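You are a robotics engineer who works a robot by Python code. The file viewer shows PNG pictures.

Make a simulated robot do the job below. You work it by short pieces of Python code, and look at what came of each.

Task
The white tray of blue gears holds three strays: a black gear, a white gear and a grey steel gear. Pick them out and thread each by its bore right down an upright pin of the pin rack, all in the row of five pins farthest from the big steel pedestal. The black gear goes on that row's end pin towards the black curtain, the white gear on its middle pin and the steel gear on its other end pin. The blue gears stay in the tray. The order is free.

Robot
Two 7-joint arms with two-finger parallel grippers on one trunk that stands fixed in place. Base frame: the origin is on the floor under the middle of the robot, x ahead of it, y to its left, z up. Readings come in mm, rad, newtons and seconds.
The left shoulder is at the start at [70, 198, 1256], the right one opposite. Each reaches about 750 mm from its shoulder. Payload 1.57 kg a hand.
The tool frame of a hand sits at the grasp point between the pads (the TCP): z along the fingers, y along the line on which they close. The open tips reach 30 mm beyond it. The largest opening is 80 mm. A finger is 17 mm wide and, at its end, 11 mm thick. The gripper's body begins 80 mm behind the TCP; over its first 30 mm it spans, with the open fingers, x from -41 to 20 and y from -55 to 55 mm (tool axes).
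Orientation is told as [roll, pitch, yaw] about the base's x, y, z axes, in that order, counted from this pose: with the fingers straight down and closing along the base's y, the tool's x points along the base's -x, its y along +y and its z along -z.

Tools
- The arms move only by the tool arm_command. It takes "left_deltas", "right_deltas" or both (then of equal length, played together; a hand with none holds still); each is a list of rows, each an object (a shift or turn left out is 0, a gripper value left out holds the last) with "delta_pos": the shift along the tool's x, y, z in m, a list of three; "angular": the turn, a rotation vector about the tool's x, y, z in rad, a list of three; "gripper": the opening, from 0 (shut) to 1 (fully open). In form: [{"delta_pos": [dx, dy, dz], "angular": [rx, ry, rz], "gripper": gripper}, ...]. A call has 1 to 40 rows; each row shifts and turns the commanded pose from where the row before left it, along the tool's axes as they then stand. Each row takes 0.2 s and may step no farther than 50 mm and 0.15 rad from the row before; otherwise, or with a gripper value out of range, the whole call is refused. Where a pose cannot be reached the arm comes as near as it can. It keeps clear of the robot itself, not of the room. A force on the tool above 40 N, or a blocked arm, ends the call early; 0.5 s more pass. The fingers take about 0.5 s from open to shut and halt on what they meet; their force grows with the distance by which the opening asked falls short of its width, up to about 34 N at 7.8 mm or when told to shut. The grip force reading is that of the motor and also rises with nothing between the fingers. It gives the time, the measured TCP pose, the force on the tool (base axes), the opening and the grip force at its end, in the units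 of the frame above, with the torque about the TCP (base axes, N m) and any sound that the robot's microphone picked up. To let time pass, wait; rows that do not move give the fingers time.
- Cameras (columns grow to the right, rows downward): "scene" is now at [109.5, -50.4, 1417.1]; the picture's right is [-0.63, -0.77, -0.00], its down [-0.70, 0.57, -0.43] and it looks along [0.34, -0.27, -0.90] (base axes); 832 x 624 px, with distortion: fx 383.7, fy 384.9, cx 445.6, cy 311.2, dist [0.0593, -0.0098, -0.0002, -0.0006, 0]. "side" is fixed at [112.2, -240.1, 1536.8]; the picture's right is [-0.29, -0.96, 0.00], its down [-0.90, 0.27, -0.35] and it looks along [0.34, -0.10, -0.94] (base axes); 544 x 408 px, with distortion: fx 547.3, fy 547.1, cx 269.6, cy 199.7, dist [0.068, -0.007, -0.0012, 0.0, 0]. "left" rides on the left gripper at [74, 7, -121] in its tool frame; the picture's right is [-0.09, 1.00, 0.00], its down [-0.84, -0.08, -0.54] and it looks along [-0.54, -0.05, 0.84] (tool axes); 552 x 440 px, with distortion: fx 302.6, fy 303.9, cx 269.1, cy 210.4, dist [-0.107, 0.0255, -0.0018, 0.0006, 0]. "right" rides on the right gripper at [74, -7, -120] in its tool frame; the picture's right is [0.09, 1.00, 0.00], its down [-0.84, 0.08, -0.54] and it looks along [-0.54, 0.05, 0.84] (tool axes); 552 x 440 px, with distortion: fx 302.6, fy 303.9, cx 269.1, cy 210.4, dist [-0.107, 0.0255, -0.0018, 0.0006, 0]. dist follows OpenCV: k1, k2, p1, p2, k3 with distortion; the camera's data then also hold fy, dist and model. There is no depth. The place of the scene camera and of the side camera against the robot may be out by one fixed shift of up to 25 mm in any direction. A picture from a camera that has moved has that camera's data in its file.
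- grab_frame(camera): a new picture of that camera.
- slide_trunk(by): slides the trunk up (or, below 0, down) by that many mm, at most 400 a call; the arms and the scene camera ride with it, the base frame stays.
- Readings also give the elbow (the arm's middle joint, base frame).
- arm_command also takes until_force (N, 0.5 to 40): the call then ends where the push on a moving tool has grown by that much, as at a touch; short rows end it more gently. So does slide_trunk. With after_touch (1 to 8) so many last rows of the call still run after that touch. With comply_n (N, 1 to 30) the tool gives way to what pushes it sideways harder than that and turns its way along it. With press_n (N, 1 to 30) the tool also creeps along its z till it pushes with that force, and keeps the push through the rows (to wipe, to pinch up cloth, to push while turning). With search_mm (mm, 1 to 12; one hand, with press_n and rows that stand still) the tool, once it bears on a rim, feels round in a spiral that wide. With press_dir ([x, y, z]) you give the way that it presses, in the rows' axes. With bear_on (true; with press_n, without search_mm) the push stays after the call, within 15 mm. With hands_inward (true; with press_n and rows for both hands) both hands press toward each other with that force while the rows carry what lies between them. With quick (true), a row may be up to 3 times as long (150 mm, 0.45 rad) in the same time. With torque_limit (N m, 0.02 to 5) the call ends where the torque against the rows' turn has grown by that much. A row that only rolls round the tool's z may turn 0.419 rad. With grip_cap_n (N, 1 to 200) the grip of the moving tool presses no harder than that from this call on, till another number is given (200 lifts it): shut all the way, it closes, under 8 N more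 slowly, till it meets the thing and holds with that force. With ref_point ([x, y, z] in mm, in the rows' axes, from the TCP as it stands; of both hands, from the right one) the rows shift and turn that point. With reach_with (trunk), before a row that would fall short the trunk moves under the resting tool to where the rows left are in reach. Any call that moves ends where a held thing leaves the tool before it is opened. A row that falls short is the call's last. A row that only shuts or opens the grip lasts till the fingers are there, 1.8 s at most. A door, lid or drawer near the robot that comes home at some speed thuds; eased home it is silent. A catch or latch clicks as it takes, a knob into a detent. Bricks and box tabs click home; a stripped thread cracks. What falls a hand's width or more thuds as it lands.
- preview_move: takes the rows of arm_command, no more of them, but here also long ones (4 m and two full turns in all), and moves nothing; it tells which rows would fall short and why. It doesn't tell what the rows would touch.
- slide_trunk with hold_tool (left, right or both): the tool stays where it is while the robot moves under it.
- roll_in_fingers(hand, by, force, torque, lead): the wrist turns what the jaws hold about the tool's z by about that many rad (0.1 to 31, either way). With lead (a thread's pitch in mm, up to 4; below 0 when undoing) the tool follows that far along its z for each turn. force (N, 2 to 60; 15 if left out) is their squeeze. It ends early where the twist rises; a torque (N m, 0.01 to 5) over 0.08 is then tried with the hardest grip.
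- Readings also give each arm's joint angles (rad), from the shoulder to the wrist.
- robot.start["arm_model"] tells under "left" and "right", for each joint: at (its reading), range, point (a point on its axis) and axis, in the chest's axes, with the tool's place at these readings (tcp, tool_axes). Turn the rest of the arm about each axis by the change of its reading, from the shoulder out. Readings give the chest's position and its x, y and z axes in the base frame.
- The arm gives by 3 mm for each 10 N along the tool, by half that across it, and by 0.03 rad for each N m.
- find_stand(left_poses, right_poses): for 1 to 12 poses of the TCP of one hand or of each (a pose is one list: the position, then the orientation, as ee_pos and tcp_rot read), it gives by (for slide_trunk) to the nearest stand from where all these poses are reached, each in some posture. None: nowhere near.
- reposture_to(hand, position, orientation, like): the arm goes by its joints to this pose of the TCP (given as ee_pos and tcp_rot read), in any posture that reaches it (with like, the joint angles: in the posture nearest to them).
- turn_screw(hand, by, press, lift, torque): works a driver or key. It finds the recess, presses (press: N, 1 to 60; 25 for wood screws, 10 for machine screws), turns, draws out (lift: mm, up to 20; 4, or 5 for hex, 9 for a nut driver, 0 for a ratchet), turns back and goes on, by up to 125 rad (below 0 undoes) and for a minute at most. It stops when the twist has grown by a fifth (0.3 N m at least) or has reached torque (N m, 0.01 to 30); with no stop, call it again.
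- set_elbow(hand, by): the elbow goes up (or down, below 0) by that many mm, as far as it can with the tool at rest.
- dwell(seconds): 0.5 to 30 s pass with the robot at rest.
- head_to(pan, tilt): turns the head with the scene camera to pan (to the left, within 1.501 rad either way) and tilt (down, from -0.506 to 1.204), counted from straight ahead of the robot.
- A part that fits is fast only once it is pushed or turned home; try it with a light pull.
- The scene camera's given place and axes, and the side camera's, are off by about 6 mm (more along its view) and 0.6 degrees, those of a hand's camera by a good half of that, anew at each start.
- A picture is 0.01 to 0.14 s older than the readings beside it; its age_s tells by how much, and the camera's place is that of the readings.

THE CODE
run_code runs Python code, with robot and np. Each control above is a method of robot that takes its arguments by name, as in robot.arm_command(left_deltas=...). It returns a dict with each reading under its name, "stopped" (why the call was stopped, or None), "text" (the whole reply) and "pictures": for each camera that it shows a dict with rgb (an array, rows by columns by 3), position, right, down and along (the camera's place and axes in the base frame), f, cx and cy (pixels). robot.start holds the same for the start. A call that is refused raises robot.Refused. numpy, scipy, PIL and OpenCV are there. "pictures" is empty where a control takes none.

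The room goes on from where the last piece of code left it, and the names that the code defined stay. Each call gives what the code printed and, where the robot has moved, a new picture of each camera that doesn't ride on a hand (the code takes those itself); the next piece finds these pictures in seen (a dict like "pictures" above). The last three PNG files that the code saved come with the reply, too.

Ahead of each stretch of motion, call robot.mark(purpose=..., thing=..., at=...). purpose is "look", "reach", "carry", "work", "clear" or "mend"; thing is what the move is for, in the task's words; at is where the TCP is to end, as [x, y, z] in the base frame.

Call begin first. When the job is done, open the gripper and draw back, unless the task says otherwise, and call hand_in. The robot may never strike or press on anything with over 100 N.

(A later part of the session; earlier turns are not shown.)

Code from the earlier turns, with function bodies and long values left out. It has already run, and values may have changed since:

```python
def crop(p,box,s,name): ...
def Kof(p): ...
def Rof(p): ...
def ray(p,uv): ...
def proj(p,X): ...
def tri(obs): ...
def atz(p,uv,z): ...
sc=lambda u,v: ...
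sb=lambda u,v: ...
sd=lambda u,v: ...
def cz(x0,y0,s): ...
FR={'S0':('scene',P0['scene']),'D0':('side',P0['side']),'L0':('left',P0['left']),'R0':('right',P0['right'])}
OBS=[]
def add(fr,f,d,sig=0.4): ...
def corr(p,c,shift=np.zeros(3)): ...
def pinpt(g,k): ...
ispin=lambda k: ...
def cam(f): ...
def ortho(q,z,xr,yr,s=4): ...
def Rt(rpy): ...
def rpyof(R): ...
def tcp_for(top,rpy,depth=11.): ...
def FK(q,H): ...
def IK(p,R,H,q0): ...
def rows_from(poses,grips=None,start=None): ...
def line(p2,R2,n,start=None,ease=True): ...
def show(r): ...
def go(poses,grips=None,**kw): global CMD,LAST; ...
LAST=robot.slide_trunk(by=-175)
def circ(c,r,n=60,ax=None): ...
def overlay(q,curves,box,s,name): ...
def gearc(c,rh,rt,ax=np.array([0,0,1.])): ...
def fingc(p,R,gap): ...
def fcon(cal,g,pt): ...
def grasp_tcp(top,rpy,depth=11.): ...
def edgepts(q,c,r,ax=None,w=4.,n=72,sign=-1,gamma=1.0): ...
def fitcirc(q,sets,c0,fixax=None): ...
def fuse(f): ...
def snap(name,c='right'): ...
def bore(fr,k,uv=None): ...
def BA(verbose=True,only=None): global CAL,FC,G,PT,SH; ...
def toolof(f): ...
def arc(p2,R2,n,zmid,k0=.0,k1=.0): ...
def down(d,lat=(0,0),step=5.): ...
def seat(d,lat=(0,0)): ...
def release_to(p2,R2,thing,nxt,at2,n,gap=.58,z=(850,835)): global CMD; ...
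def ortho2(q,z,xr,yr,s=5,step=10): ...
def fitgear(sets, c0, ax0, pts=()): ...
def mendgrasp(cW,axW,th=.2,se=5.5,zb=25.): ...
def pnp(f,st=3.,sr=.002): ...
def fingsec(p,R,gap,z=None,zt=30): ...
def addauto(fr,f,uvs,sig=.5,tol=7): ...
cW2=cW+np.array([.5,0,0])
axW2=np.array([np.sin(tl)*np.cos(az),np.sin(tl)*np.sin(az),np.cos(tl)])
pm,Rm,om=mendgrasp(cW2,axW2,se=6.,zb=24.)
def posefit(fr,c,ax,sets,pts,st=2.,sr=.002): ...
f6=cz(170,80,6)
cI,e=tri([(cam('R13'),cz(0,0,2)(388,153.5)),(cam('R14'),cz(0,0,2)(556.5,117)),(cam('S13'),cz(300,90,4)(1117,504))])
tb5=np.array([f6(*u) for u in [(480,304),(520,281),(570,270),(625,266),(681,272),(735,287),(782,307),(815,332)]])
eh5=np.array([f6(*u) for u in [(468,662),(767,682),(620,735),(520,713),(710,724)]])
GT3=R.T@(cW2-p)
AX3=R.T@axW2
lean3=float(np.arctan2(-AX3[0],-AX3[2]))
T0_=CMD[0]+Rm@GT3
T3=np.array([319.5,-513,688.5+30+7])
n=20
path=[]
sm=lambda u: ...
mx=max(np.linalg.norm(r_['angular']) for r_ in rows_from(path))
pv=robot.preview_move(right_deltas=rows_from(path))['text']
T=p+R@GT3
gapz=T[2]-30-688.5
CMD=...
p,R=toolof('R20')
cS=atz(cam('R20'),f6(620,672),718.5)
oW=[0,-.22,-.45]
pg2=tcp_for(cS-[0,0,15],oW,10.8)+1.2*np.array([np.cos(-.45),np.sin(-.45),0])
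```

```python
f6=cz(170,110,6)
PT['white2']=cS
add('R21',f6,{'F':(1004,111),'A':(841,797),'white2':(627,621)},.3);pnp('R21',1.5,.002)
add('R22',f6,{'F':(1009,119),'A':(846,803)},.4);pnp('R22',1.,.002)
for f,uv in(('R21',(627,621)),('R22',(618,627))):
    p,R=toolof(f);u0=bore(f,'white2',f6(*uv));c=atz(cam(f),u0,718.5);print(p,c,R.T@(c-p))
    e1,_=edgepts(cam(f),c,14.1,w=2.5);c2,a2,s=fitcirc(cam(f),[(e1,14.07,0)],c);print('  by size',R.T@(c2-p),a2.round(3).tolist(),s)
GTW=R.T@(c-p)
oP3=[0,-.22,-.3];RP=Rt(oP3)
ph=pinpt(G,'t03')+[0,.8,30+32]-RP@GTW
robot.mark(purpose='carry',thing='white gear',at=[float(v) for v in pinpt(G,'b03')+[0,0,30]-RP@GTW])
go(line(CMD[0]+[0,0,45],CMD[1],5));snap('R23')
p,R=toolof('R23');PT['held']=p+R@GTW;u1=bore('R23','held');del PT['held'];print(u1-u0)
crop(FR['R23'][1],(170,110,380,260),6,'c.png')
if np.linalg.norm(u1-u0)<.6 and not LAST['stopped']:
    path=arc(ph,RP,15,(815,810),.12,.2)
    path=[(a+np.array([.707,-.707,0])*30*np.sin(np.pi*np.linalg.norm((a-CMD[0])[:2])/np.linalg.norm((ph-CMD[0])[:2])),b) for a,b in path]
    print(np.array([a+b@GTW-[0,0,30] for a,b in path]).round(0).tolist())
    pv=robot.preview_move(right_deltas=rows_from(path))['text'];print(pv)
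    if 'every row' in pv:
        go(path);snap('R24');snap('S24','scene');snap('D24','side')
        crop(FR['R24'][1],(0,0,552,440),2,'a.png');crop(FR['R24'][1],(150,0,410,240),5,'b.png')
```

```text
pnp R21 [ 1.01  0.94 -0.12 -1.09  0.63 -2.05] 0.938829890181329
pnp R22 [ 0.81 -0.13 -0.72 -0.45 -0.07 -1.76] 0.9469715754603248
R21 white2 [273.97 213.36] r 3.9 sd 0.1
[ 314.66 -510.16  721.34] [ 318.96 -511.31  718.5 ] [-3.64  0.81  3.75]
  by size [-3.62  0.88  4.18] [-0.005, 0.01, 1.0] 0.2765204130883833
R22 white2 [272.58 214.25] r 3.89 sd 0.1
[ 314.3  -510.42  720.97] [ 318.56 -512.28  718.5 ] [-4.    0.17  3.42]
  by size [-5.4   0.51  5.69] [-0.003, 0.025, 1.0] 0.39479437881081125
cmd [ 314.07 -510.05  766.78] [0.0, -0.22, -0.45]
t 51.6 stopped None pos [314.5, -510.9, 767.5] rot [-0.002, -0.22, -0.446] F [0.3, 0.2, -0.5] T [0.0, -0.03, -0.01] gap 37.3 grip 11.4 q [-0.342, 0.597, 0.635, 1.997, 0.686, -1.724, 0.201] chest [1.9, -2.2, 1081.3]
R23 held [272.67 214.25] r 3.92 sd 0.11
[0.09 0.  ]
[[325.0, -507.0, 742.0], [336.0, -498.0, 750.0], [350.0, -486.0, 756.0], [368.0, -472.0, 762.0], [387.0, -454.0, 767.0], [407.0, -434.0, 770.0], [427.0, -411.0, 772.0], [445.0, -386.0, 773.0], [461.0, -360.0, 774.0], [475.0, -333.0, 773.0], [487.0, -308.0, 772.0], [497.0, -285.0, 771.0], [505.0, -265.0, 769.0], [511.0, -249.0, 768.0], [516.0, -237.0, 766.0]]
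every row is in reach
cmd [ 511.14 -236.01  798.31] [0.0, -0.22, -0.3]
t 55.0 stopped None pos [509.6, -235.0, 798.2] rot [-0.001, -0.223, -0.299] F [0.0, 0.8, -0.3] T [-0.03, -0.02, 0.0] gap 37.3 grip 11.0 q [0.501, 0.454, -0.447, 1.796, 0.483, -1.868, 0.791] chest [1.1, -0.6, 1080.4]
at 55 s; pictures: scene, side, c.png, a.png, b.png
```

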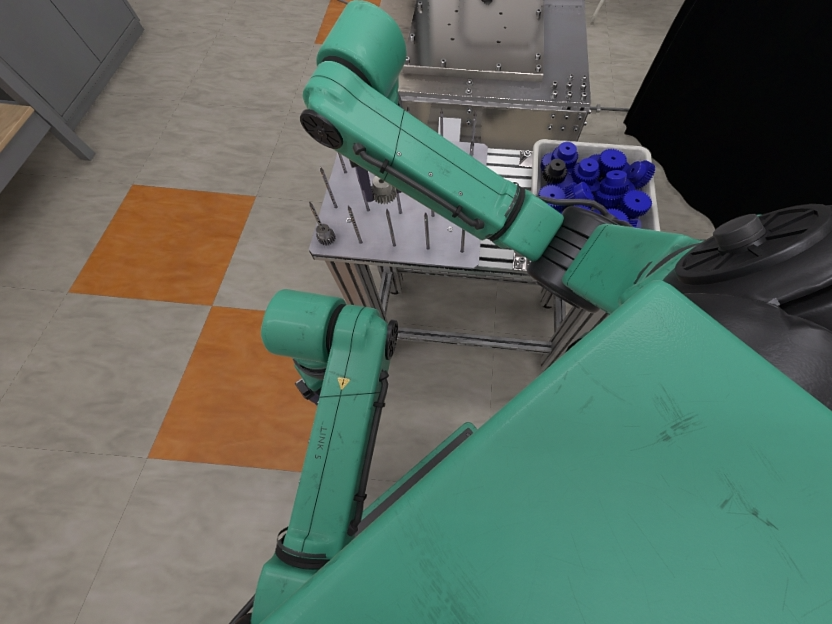

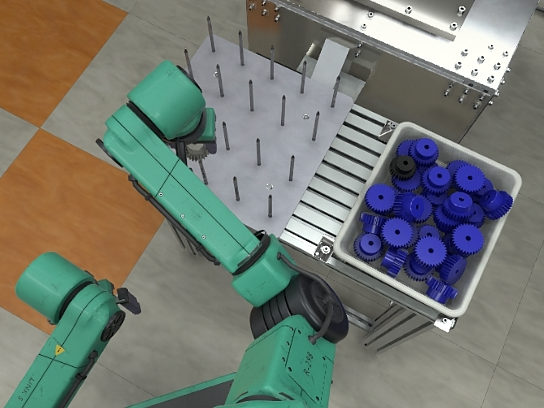

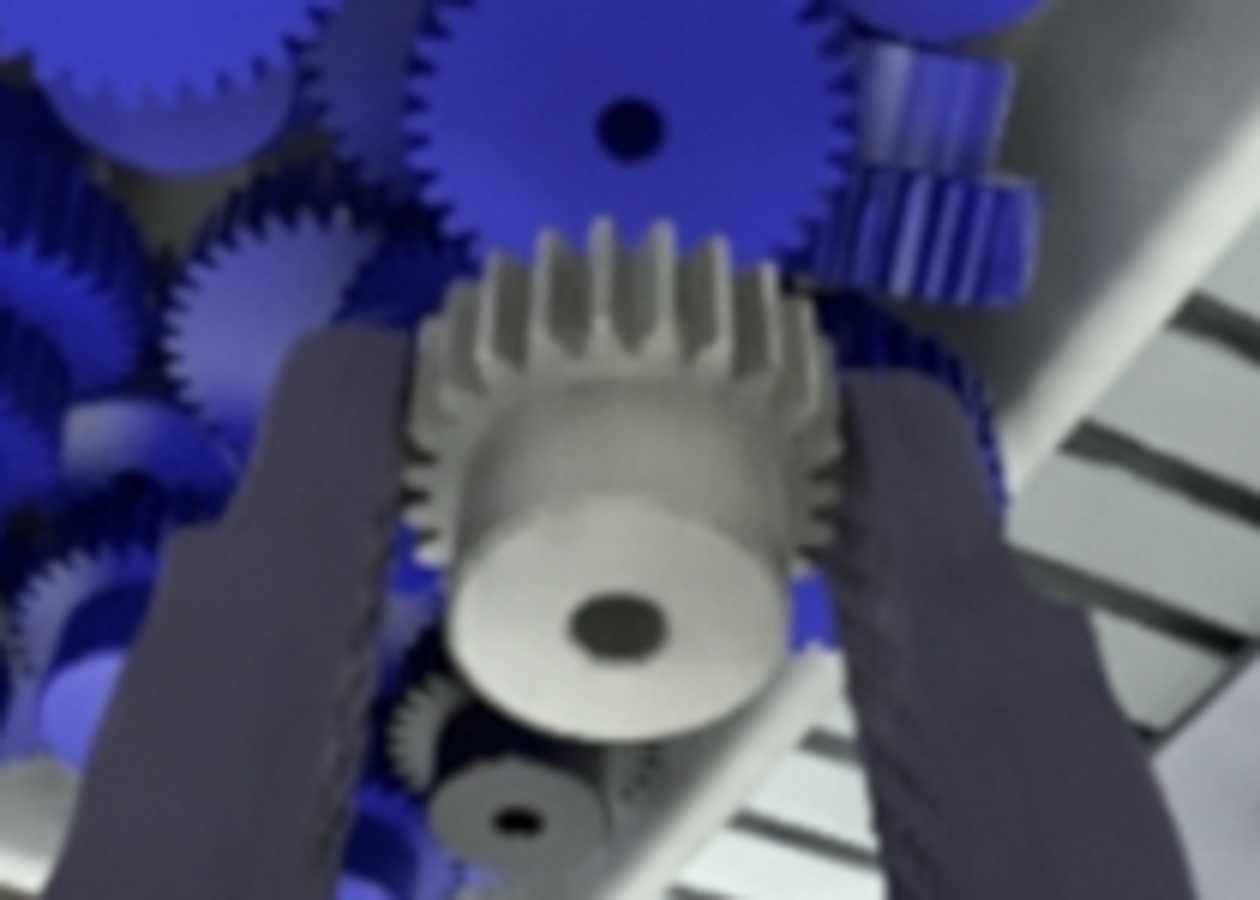

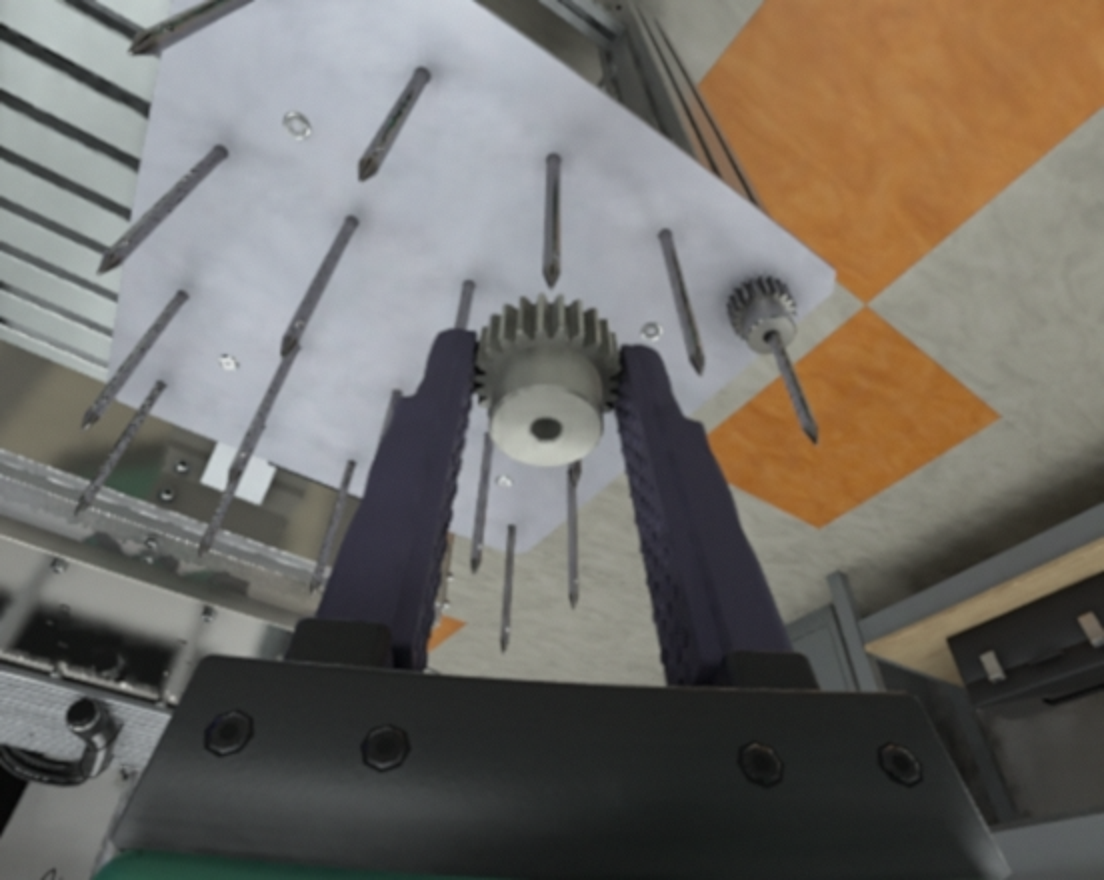

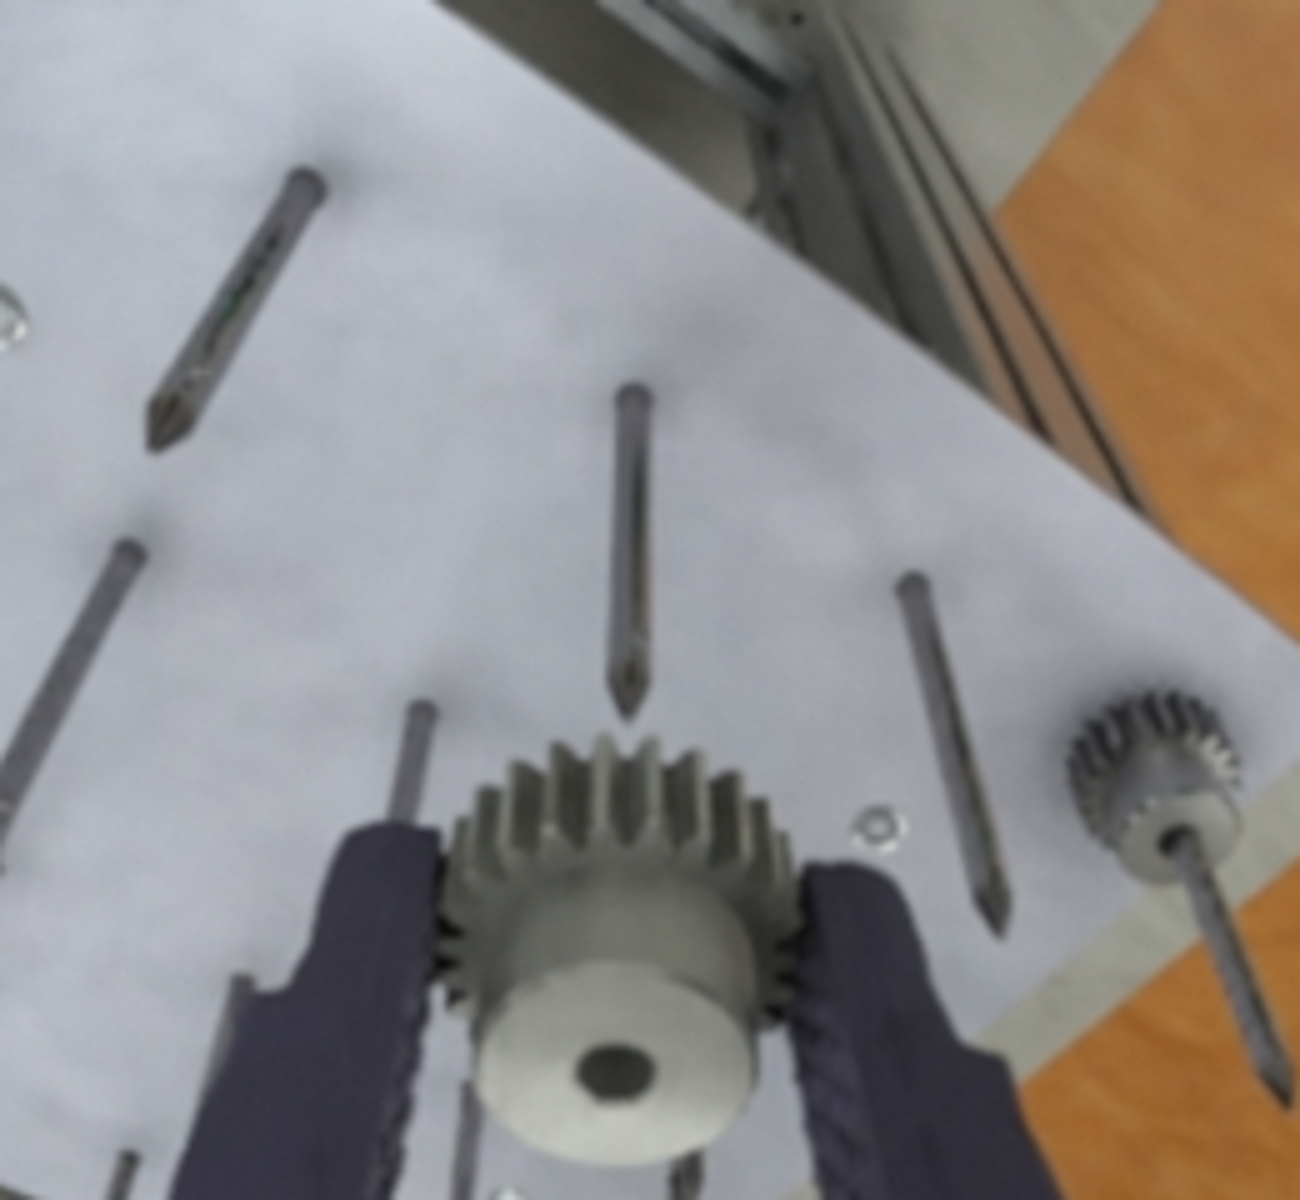

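```python
addauto('R24',cz(150,0,5),[(306,187),(153,455),(633,401),(628,724),(912,587),(1002,940),(1289,1111),(128,554),(422,713),(879,828)],.35)
addauto('R24',cz(0,0,2),[(129,53),(220,151),(98,273),(297,125),(229,362),(182,296),(84,430),(504,653),(574,608),(474,573)],.6)
pnp('R24');p,R=toolof('R24');PT['held']=p+R@GTW;u1=bore('R24','held');del PT['held']
dl=pinpt(G,'t03')-(p+R@GTW);print(u1-u0,dl)
if np.abs(dl[:2]).max()<4 and np.linalg.norm(u1-u0)<.6:
    REM=-dl[2]+G[8]-30;d1=-dl[2]+9;REM-=d1
    r=go(down(d1,dl[:2]),until_force=5)
    snap('R25');crop(FR['R25'][1],(180,70,360,270),5,'a.png');print(REM)
```

```text
b04 [-3.3  1.5]; t04 [-4.7  0.9]; b03 [-2.4  1.2]; t03 [-3.7  1. ]; b02 [-1.8  1.4]; t02 [-2.8  1.5]; t01 [-1.8  1.7]; b14 [-2.4  1.5]; b13 [-2.2  1.3]; s3 [-2.   1.3]; 
t05 [-4.9  1.6]; b15 [-2.9  1.7]; t15 [-3.8  2.2]; s1 [-3.5  2.4]; s2 [-2.6  1.7]; b25 [-2.2  0.8]; t25 [-3.9  1.7]; t31 [-2.  2.]; t21 [-2.3  1.9]; t22 [-2.2  2.5]; 
pnp R24 [-2.32  0.34 -1.18  4.15 -0.28  0.63] 0.7259541984018184
R24 held [272.65 214.18] r 3.88 sd 0.14
[ 0.08 -0.07] [  1.91   0.13 -63.07]
cmd [ 513.05 -235.88  726.24] [0.0, -0.22, -0.3]
t 58.5 stopped None pos [511.9, -237.4, 726.1] rot [0.001, -0.223, -0.299] F [-0.4, 1.4, -0.1] T [0.01, 0.02, -0.02] gap 37.3 grip 11.3 q [0.412, 0.445, -0.497, 1.66, 0.424, -1.649, 0.775] chest [0.8, -0.7, 1080.4]
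62.599734203051895
at 59 s; pictures: scene, side, a.png
```

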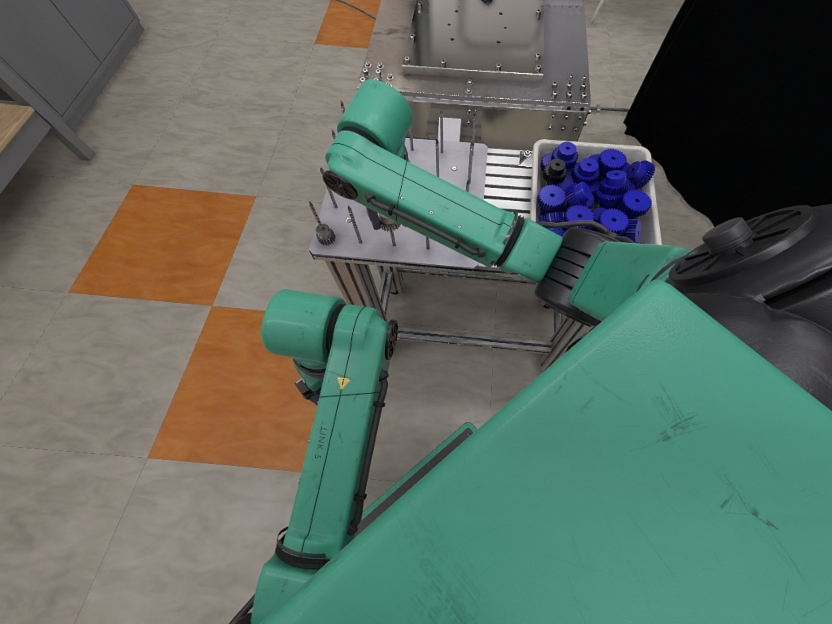

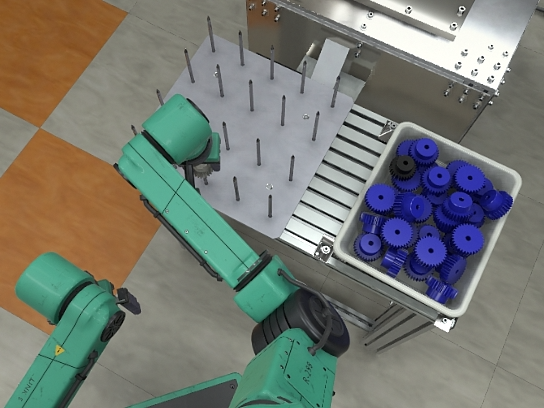

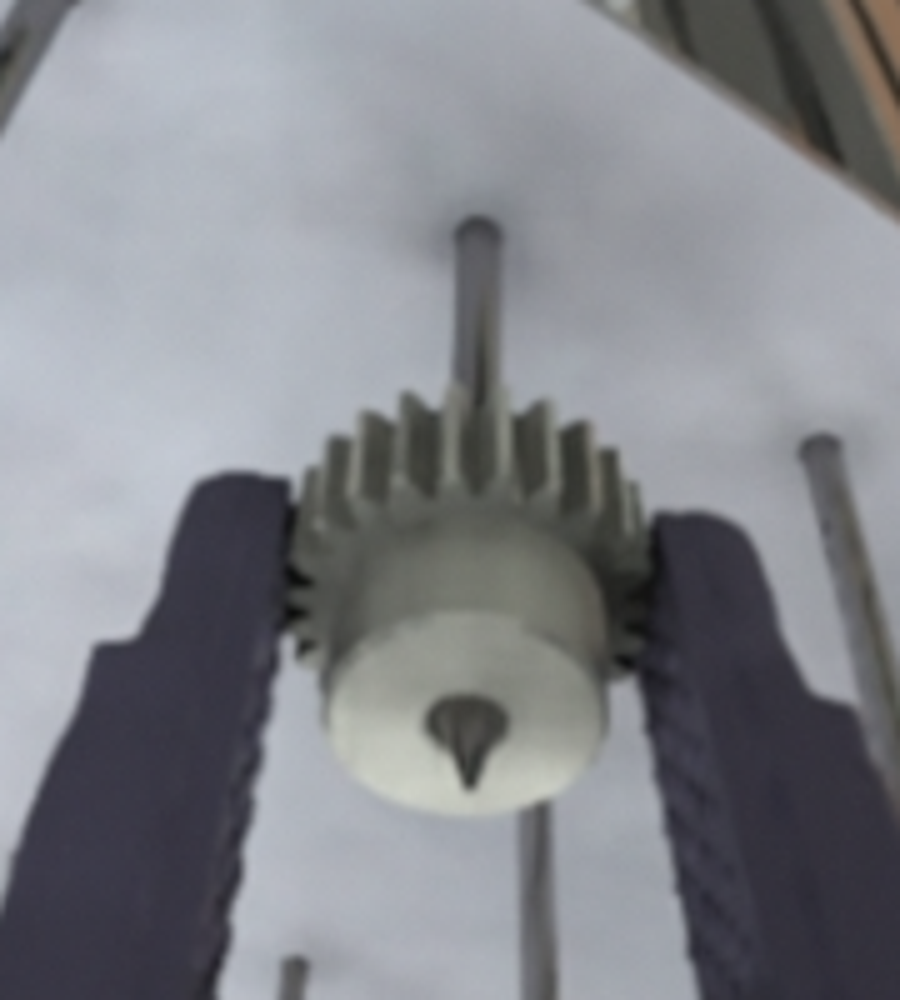

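```python
p0,Rc=CMD
ps=down(REM-4);ps+=[(ps[-1][0]+[0,0,-z],Rc) for z in (2,3.5,5)]
r=go(ps,until_force=4)
if r['stopped']: CMD=[np.r_[p0[:2],r['right_ee_pos'][2]],Rc]
snap('R26');crop(FR['R26'][1],(0,0,552,440),2,'a.png')
```

```text
cmd [ 513.05 -235.88  662.64] [0.0, -0.22, -0.3]
t 62.0 stopped None pos [512.4, -236.4, 663.1] rot [0.001, -0.222, -0.298] F [-1.3, 2.4, 0.1] T [0.05, 0.03, 0.04] gap 37.3 grip 11.7 q [0.38, 0.408, -0.55, 1.478, 0.38, -1.452, 0.761] chest [2.2, -0.7, 1081.0]
at 62 s; pictures: scene, side, a.png
```

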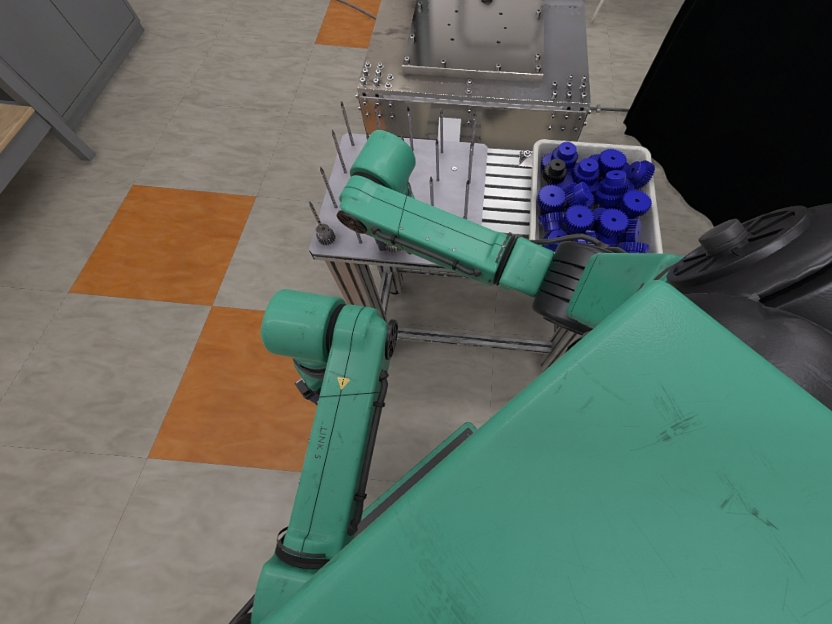

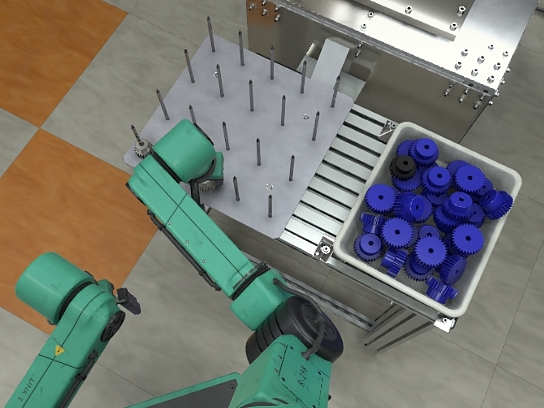

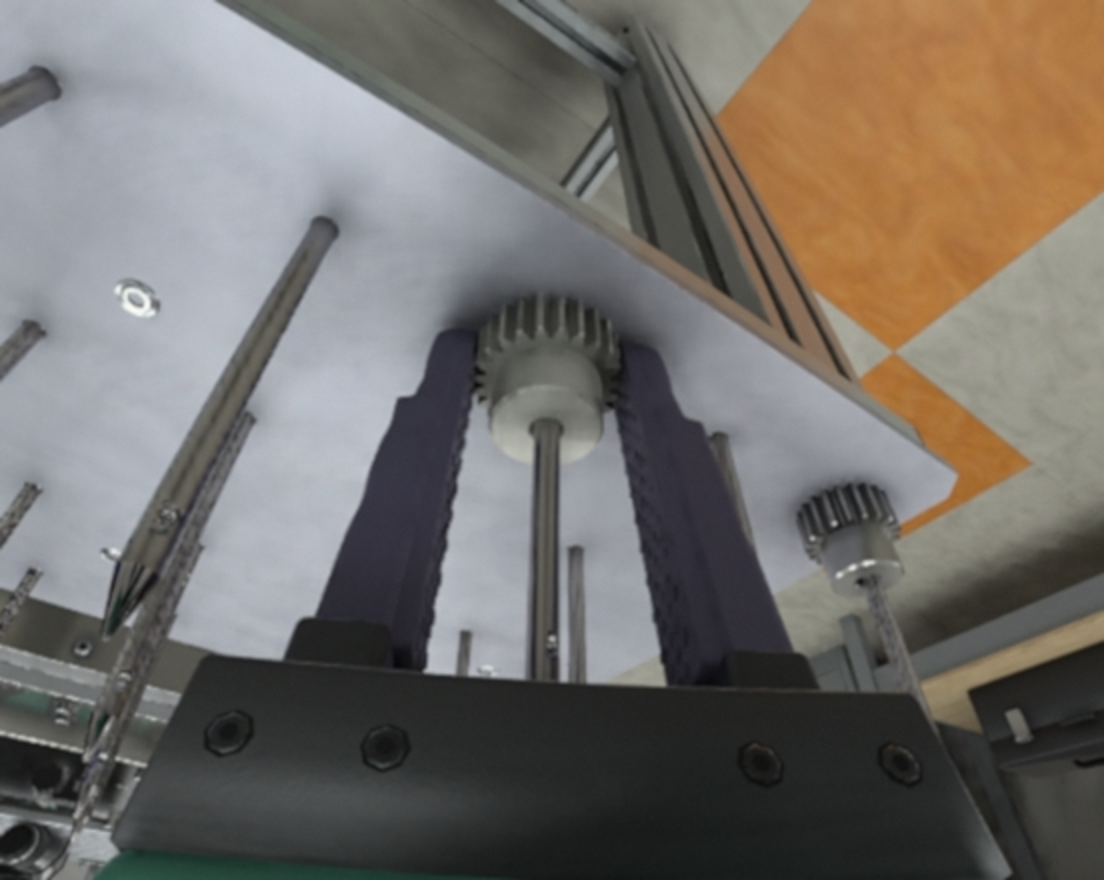

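```python
addauto('R26',cz(0,0,2),[(323,230),(106,637),(136,299),(43,84),(31,331),(247,419),(576,551),(719,439)],.6,12)
pnp('R26');p,R=toolof('R26');h=p+R@GTW-[0,0,30]-pinpt(G,'b03');print(h)
oB=[0,-.3,-.8];pgB=grasp_tcp(PT['black'],oB,9.5)
if h[2]<2.5:
    p,R=CMD
    robot.mark(purpose='clear',thing='white gear',at=[float(v) for v in p+[0,0,118]])
    go([(p,R)]+line(p+[0,0,118],R,7),[.62]*8)
    robot.mark(purpose='reach',thing='black gear',at=[float(v) for v in pgB])
    path=arc(pgB+[0,0,42],Rt(oB),13,(820,825),.15,.1)
    pv=robot.preview_move(right_deltas=rows_from(path))['text'];print(pv)
    print(np.array([a+b[:,2]*30 for a,b in path]).round(0).tolist())
    if 'every row' in pv and not LAST['stopped']:
        go(path,[.54]*13);snap('R27');snap('S27','scene')
        overlay(cam('R27'),gearc(PT['black'],14.5,21),(150,40,420,270),4,'a.png');crop(FR['S27'][1],(290,170,490,280),6,'b.png')
```

```text
b04 [-4.3  1.2]; t04 [-9.2  3.5]; s1 [-4.   2.4]; b05 [-6.1  0.8]; b15 [-3.2  0.7]; b14 [-4.5  1.3]; b12 [-2.9  1.1]; b02 [-3.2  1.9]; 
pnp R26 [-2.05  0.86 -0.58  0.1   0.34 -0.93] 0.7180902847181795
[ 1.15 -0.7  -0.75]
cmd [ 513.05 -235.88  780.64] [0.0, -0.22, -0.3]
t 64.3 stopped None pos [513.0, -234.8, 781.0] rot [0.003, -0.222, -0.298] F [0.5, -0.5, 0.3] T [0.01, 0.01, 0.0] gap 49.8 grip 0.0 q [0.487, 0.454, -0.464, 1.754, 0.476, -1.812, 0.787] chest [2.1, -1.1, 1079.8]
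every row is in reach
[[516.0, -250.0, 759.0], [511.0, -269.0, 766.0], [505.0, -294.0, 772.0], [497.0, -323.0, 776.0], [488.0, -357.0, 779.0], [479.0, -393.0, 780.0], [469.0, -429.0, 778.0], [459.0, -465.0, 774.0], [451.0, -498.0, 768.0], [443.0, -527.0, 758.0], [437.0, -549.0, 746.0], [433.0, -565.0, 733.0], [431.0, -572.0, 721.0]]
cmd [ 424.57 -565.97  750.1 ] [0.0, -0.3, -0.8]
t 67.4 stopped None pos [424.2, -568.5, 751.5] rot [0.001, -0.305, -0.799] F [0.3, 0.3, 0.0] T [0.0, 0.03, -0.02] gap 43.5 grip 0.1 q [0.141, 0.805, 0.187, 1.428, 0.593, -1.482, 0.555] chest [1.7, -1.1, 1080.3]
at 67 s; pictures: scene, side, a.png, b.png
```

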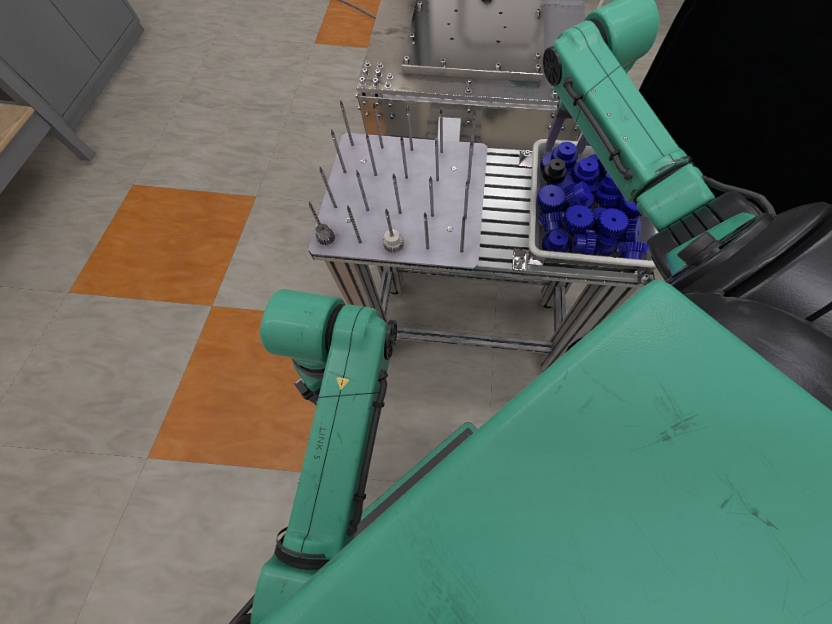

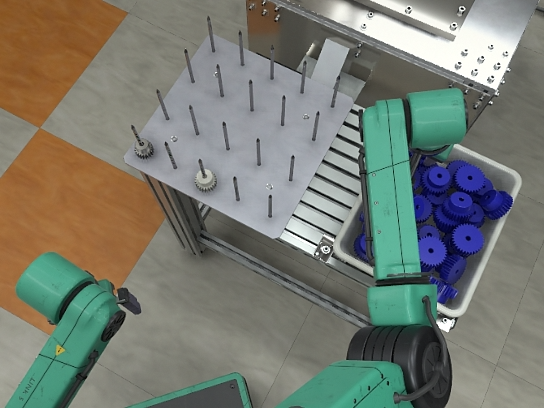

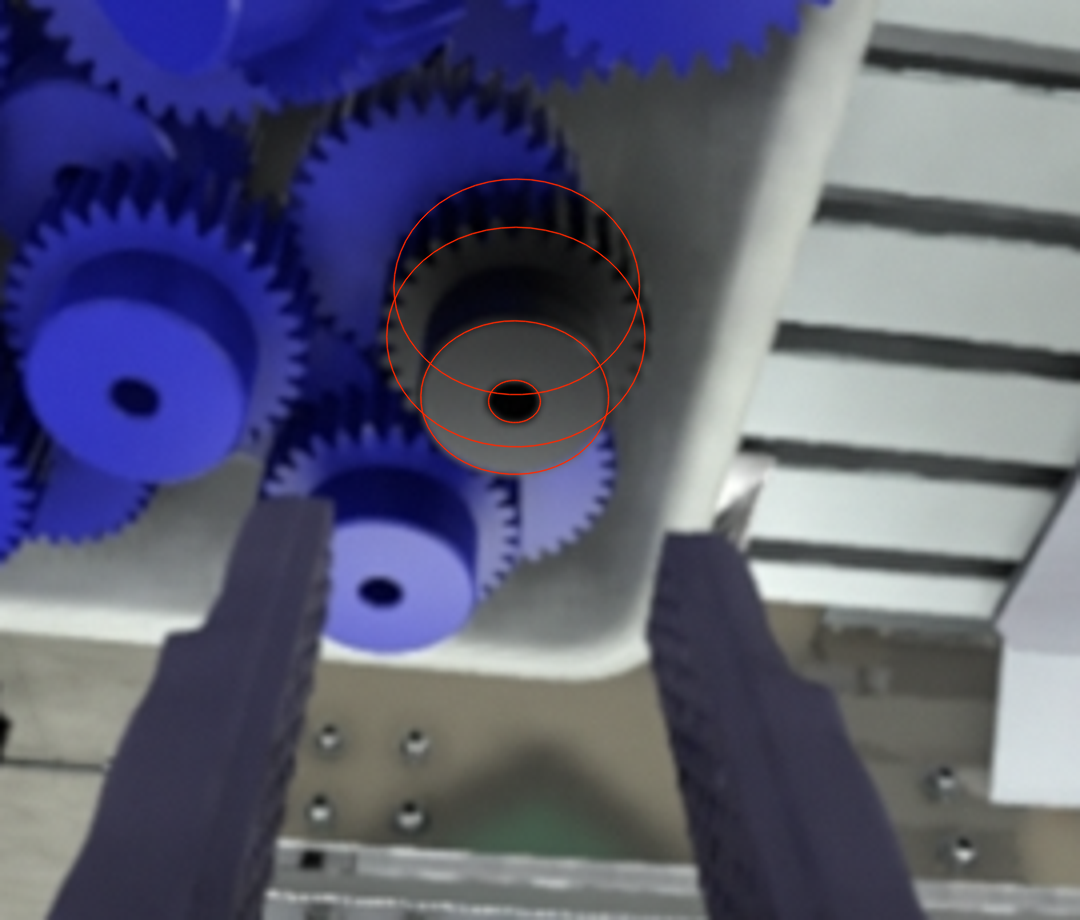

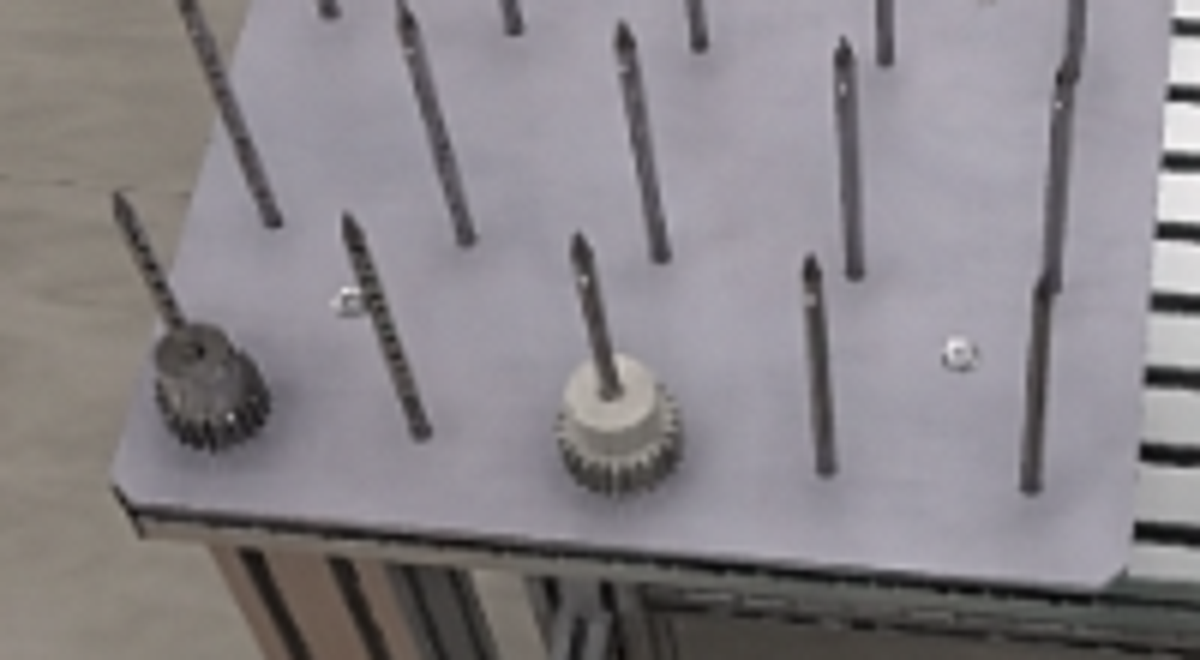

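```python
addauto('R27',cz(150,40,4),[(514,401),(134,397),(380,592)],.25)
pnp('R27',1.5,.002);p,R=toolof('R27');pgB=grasp_tcp(PT['black'],oB,9.3);d=pgB-p;print(p,d)
go(line(CMD[0]+d,CMD[1],5))
snap('R28');crop(FR['R28'][1],(170,110,380,280),6,'a.png')
if abs(LAST['right_force'][2])<3 and not LAST['stopped']:
    go([tuple(CMD)],[0],grip_cap_n=13);snap('R29')
    crop(FR['R29'][1],(170,110,380,280),6,'b.png')
```

```text
black [-0.   0.1]; E [ 0.3 -0.3]; D [ 0.3 -0.5]; 
pnp R27 [-0.   -0.18  0.67 -0.46 -0.2  -0.56] 0.46084085416206994
[ 423.84 -568.58  750.81] [  0.73   2.61 -42.51]
cmd [ 425.3  -563.36  707.59] [0.0, -0.3, -0.8]
t 68.6 stopped None pos [424.8, -565.1, 707.9] rot [0.0, -0.303, -0.799] F [-0.1, 0.0, 0.0] T [0.01, 0.01, 0.0] gap 43.5 grip 0.1 q [0.145, 0.757, 0.129, 1.326, 0.559, -1.36, 0.55] chest [1.8, -1.2, 1080.2]
cmd [ 425.3  -563.36  707.59] [0.0, -0.3, -0.8]
t 69.8 stopped None pos [424.4, -565.3, 708.2] rot [-0.001, -0.298, -0.799] F [0.3, -0.4, 1.0] T [-0.01, -0.07, -0.02] gap 29.1 grip 13.2 q [0.148, 0.759, 0.129, 1.325, 0.562, -1.363, 0.548] chest [1.8, -1.1, 1080.3]
at 70 s; pictures: scene, side, a.png, b.png
```

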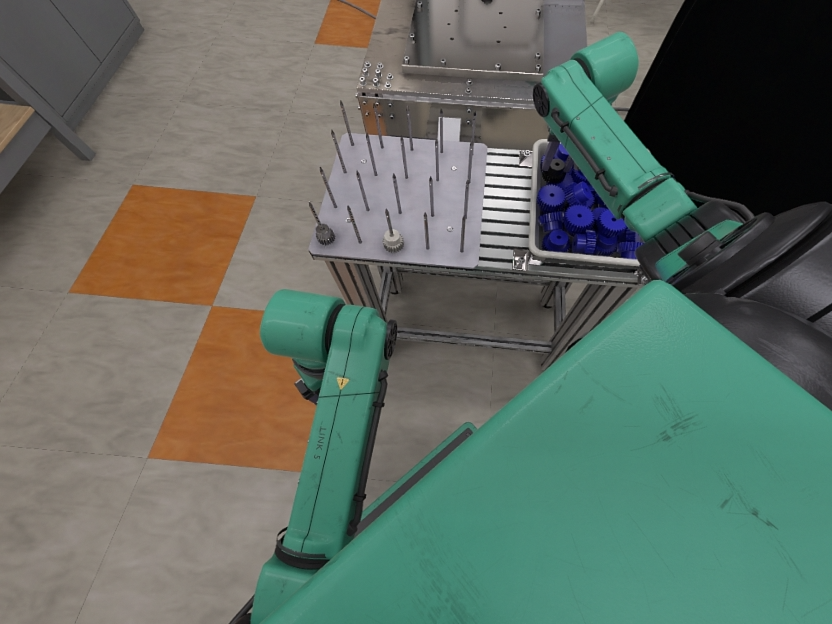

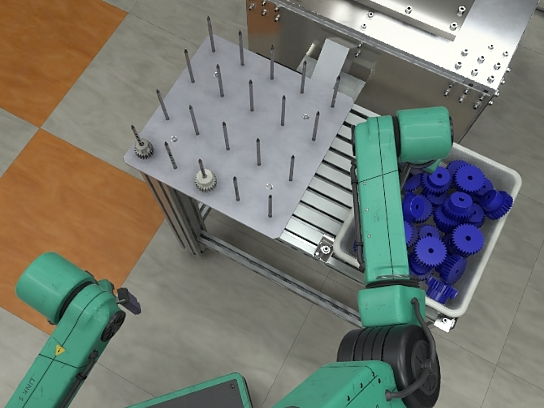

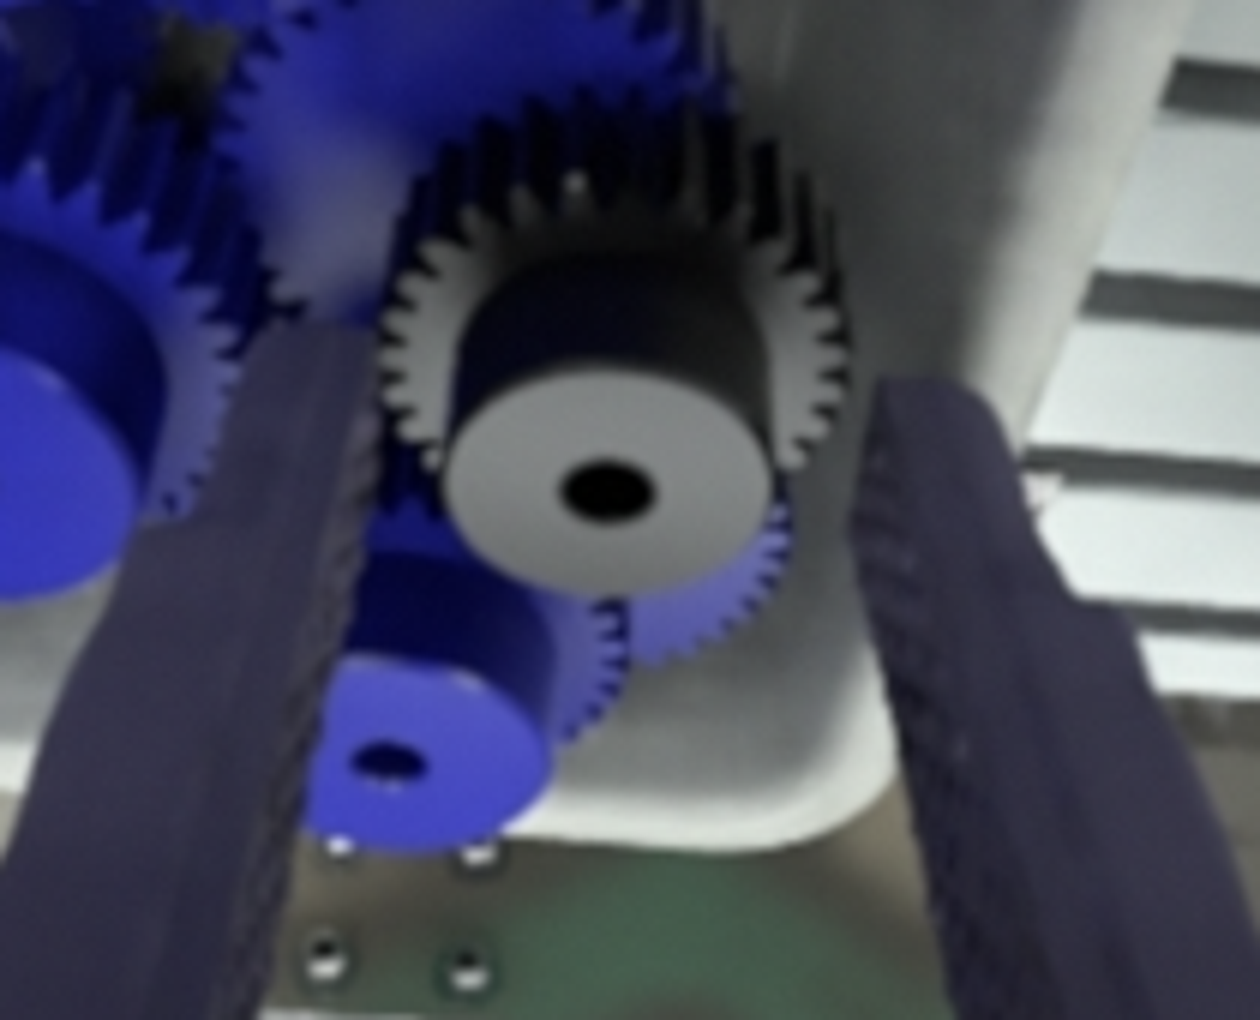

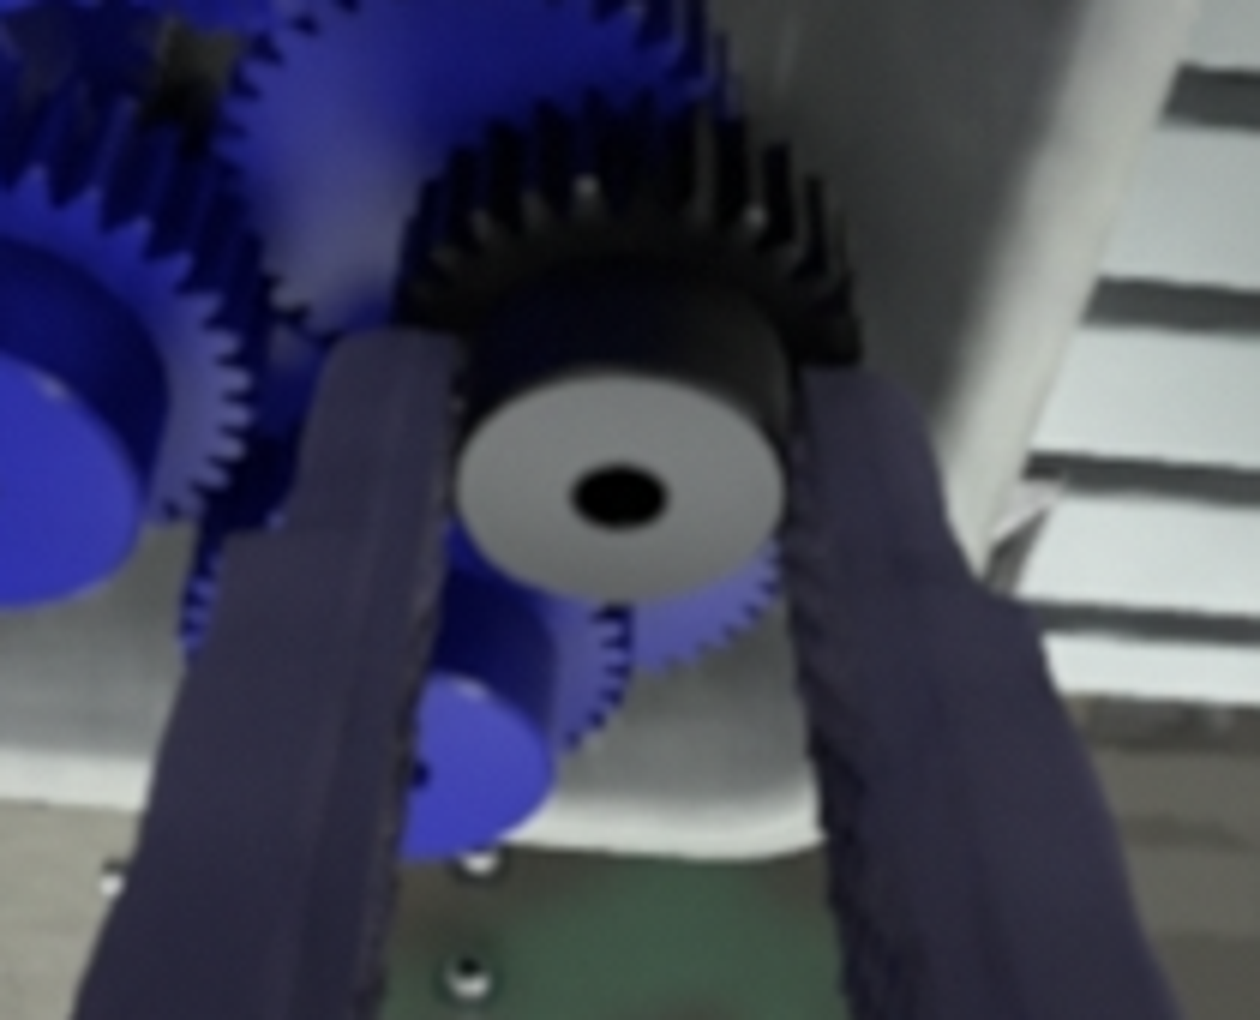

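```python
for k in('black','D','E'): OBS.append(('R28',k,bore('R28',k),.25))
pnp('R28',1.5,.002)
OBS.append(('R29','E',bore('R29','E'),.25));pnp('R29',.7,.002)
for f,uv in(('R28',(608,491)),('R29',(620,496))):
    p,R=toolof(f);u0=bore(f,'black',f6(*uv));c=atz(cam(f),u0,PT['black'][2]);print(p,c,R.T@(c-p))
GTB=R.T@(c-p)
oP5=[0,-.3,-.6];RP=Rt(oP5)
ph=pinpt(G,'t05')+[1,1,30+32]-RP@GTB
robot.mark(purpose='carry',thing='black gear',at=[float(v) for v in pinpt(G,'b05')+[0,0,30]-RP@GTB])
go(line(CMD[0]+[0,0,45],CMD[1],5));snap('R30')
p,R=toolof('R30');PT['held']=p+R@GTB;u1=bore('R30','held');del PT['held'];print(u1-u0)
crop(FR['R30'][1],(170,110,380,260),6,'c.png')
if np.linalg.norm(u1-u0)<.6 and not LAST['stopped']:
    path=arc(ph,RP,13,(825,830),.1,.3)
    print(np.array([a+b@GTB-[0,0,30] for a,b in path]).round(0).tolist())
    pv=robot.preview_move(right_deltas=rows_from(path+[(ph-[0,0,136],RP)]))['text'];print(pv)
    if 'every row' in pv:
        go(path);snap('R31');snap('S31','scene');snap('D31','side')
        crop(FR['R31'][1],(0,0,552,440),2,'a.png');crop(FR['R31'][1],(200,20,460,260),5,'b.png')
```

```text
R28 black [270.79 191.66] r 3.98 sd 0.1
R28 D [234.45 236.52] r 3.59 sd 0.31
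R28 E [161.11 189.  ] r 3.72 sd 0.1
pnp R28 [-0.07  0.95 -0.45  0.32  0.07  0.02] 0.21085368445687125
R29 E [161.04 190.25] r 3.77 sd 0.15
pnp R29 [ 0.31  0.21  0.12  0.29 -0.46  0.07] 0.2235689186695888
R28 black [270.79 191.66] r 4.03 sd 0.1
[ 424.67 -564.82  708.94] [ 429.7  -571.26  688.94] [-1.8  -0.9  21.52]
R29 black [272.71 192.54] r 4.01 sd 0.08
[ 424.67 -565.37  707.78] [ 429.89 -570.58  688.94] [-1.48  0.08 20.18]
cmd [ 425.3  -563.36  752.59] [0.0, -0.3, -0.8]
t 71.2 stopped None pos [425.0, -564.6, 752.3] rot [0.001, -0.298, -0.799] F [0.2, -0.9, -0.2] T [-0.02, 0.02, 0.03] gap 29.4 grip 13.0 q [0.148, 0.798, 0.187, 1.433, 0.588, -1.496, 0.557] chest [1.8, -1.2, 1080.2]
R30 held [272.68 192.53] r 4.02 sd 0.08
[-0.03 -0.02]
[[430.0, -565.0, 713.0], [430.0, -556.0, 726.0], [430.0, -542.0, 739.0], [430.0, -523.0, 750.0], [429.0, -500.0, 760.0], [428.0, -474.0, 766.0], [428.0, -447.0, 770.0], [427.0, -420.0, 773.0], [426.0, -395.0, 773.0], [426.0, -373.0, 772.0], [425.0, -354.0, 770.0], [425.0, -339.0, 768.0], [425.0, -328.0, 766.0]]
every row is in reach
cmd [ 418.67 -324.38  814.68] [-0.0, -0.3, -0.6]
t 74.2 stopped None pos [418.2, -325.1, 814.2] rot [0.006, -0.3, -0.602] F [0.4, -0.2, -1.0] T [0.01, -0.03, -0.02] gap 29.4 grip 12.7 q [0.042, 0.81, -0.138, 2.244, 0.609, -1.84, 1.112] chest [1.8, -1.2, 1079.7]
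at 74 s; pictures: scene, side, c.png, a.png, b.png
```

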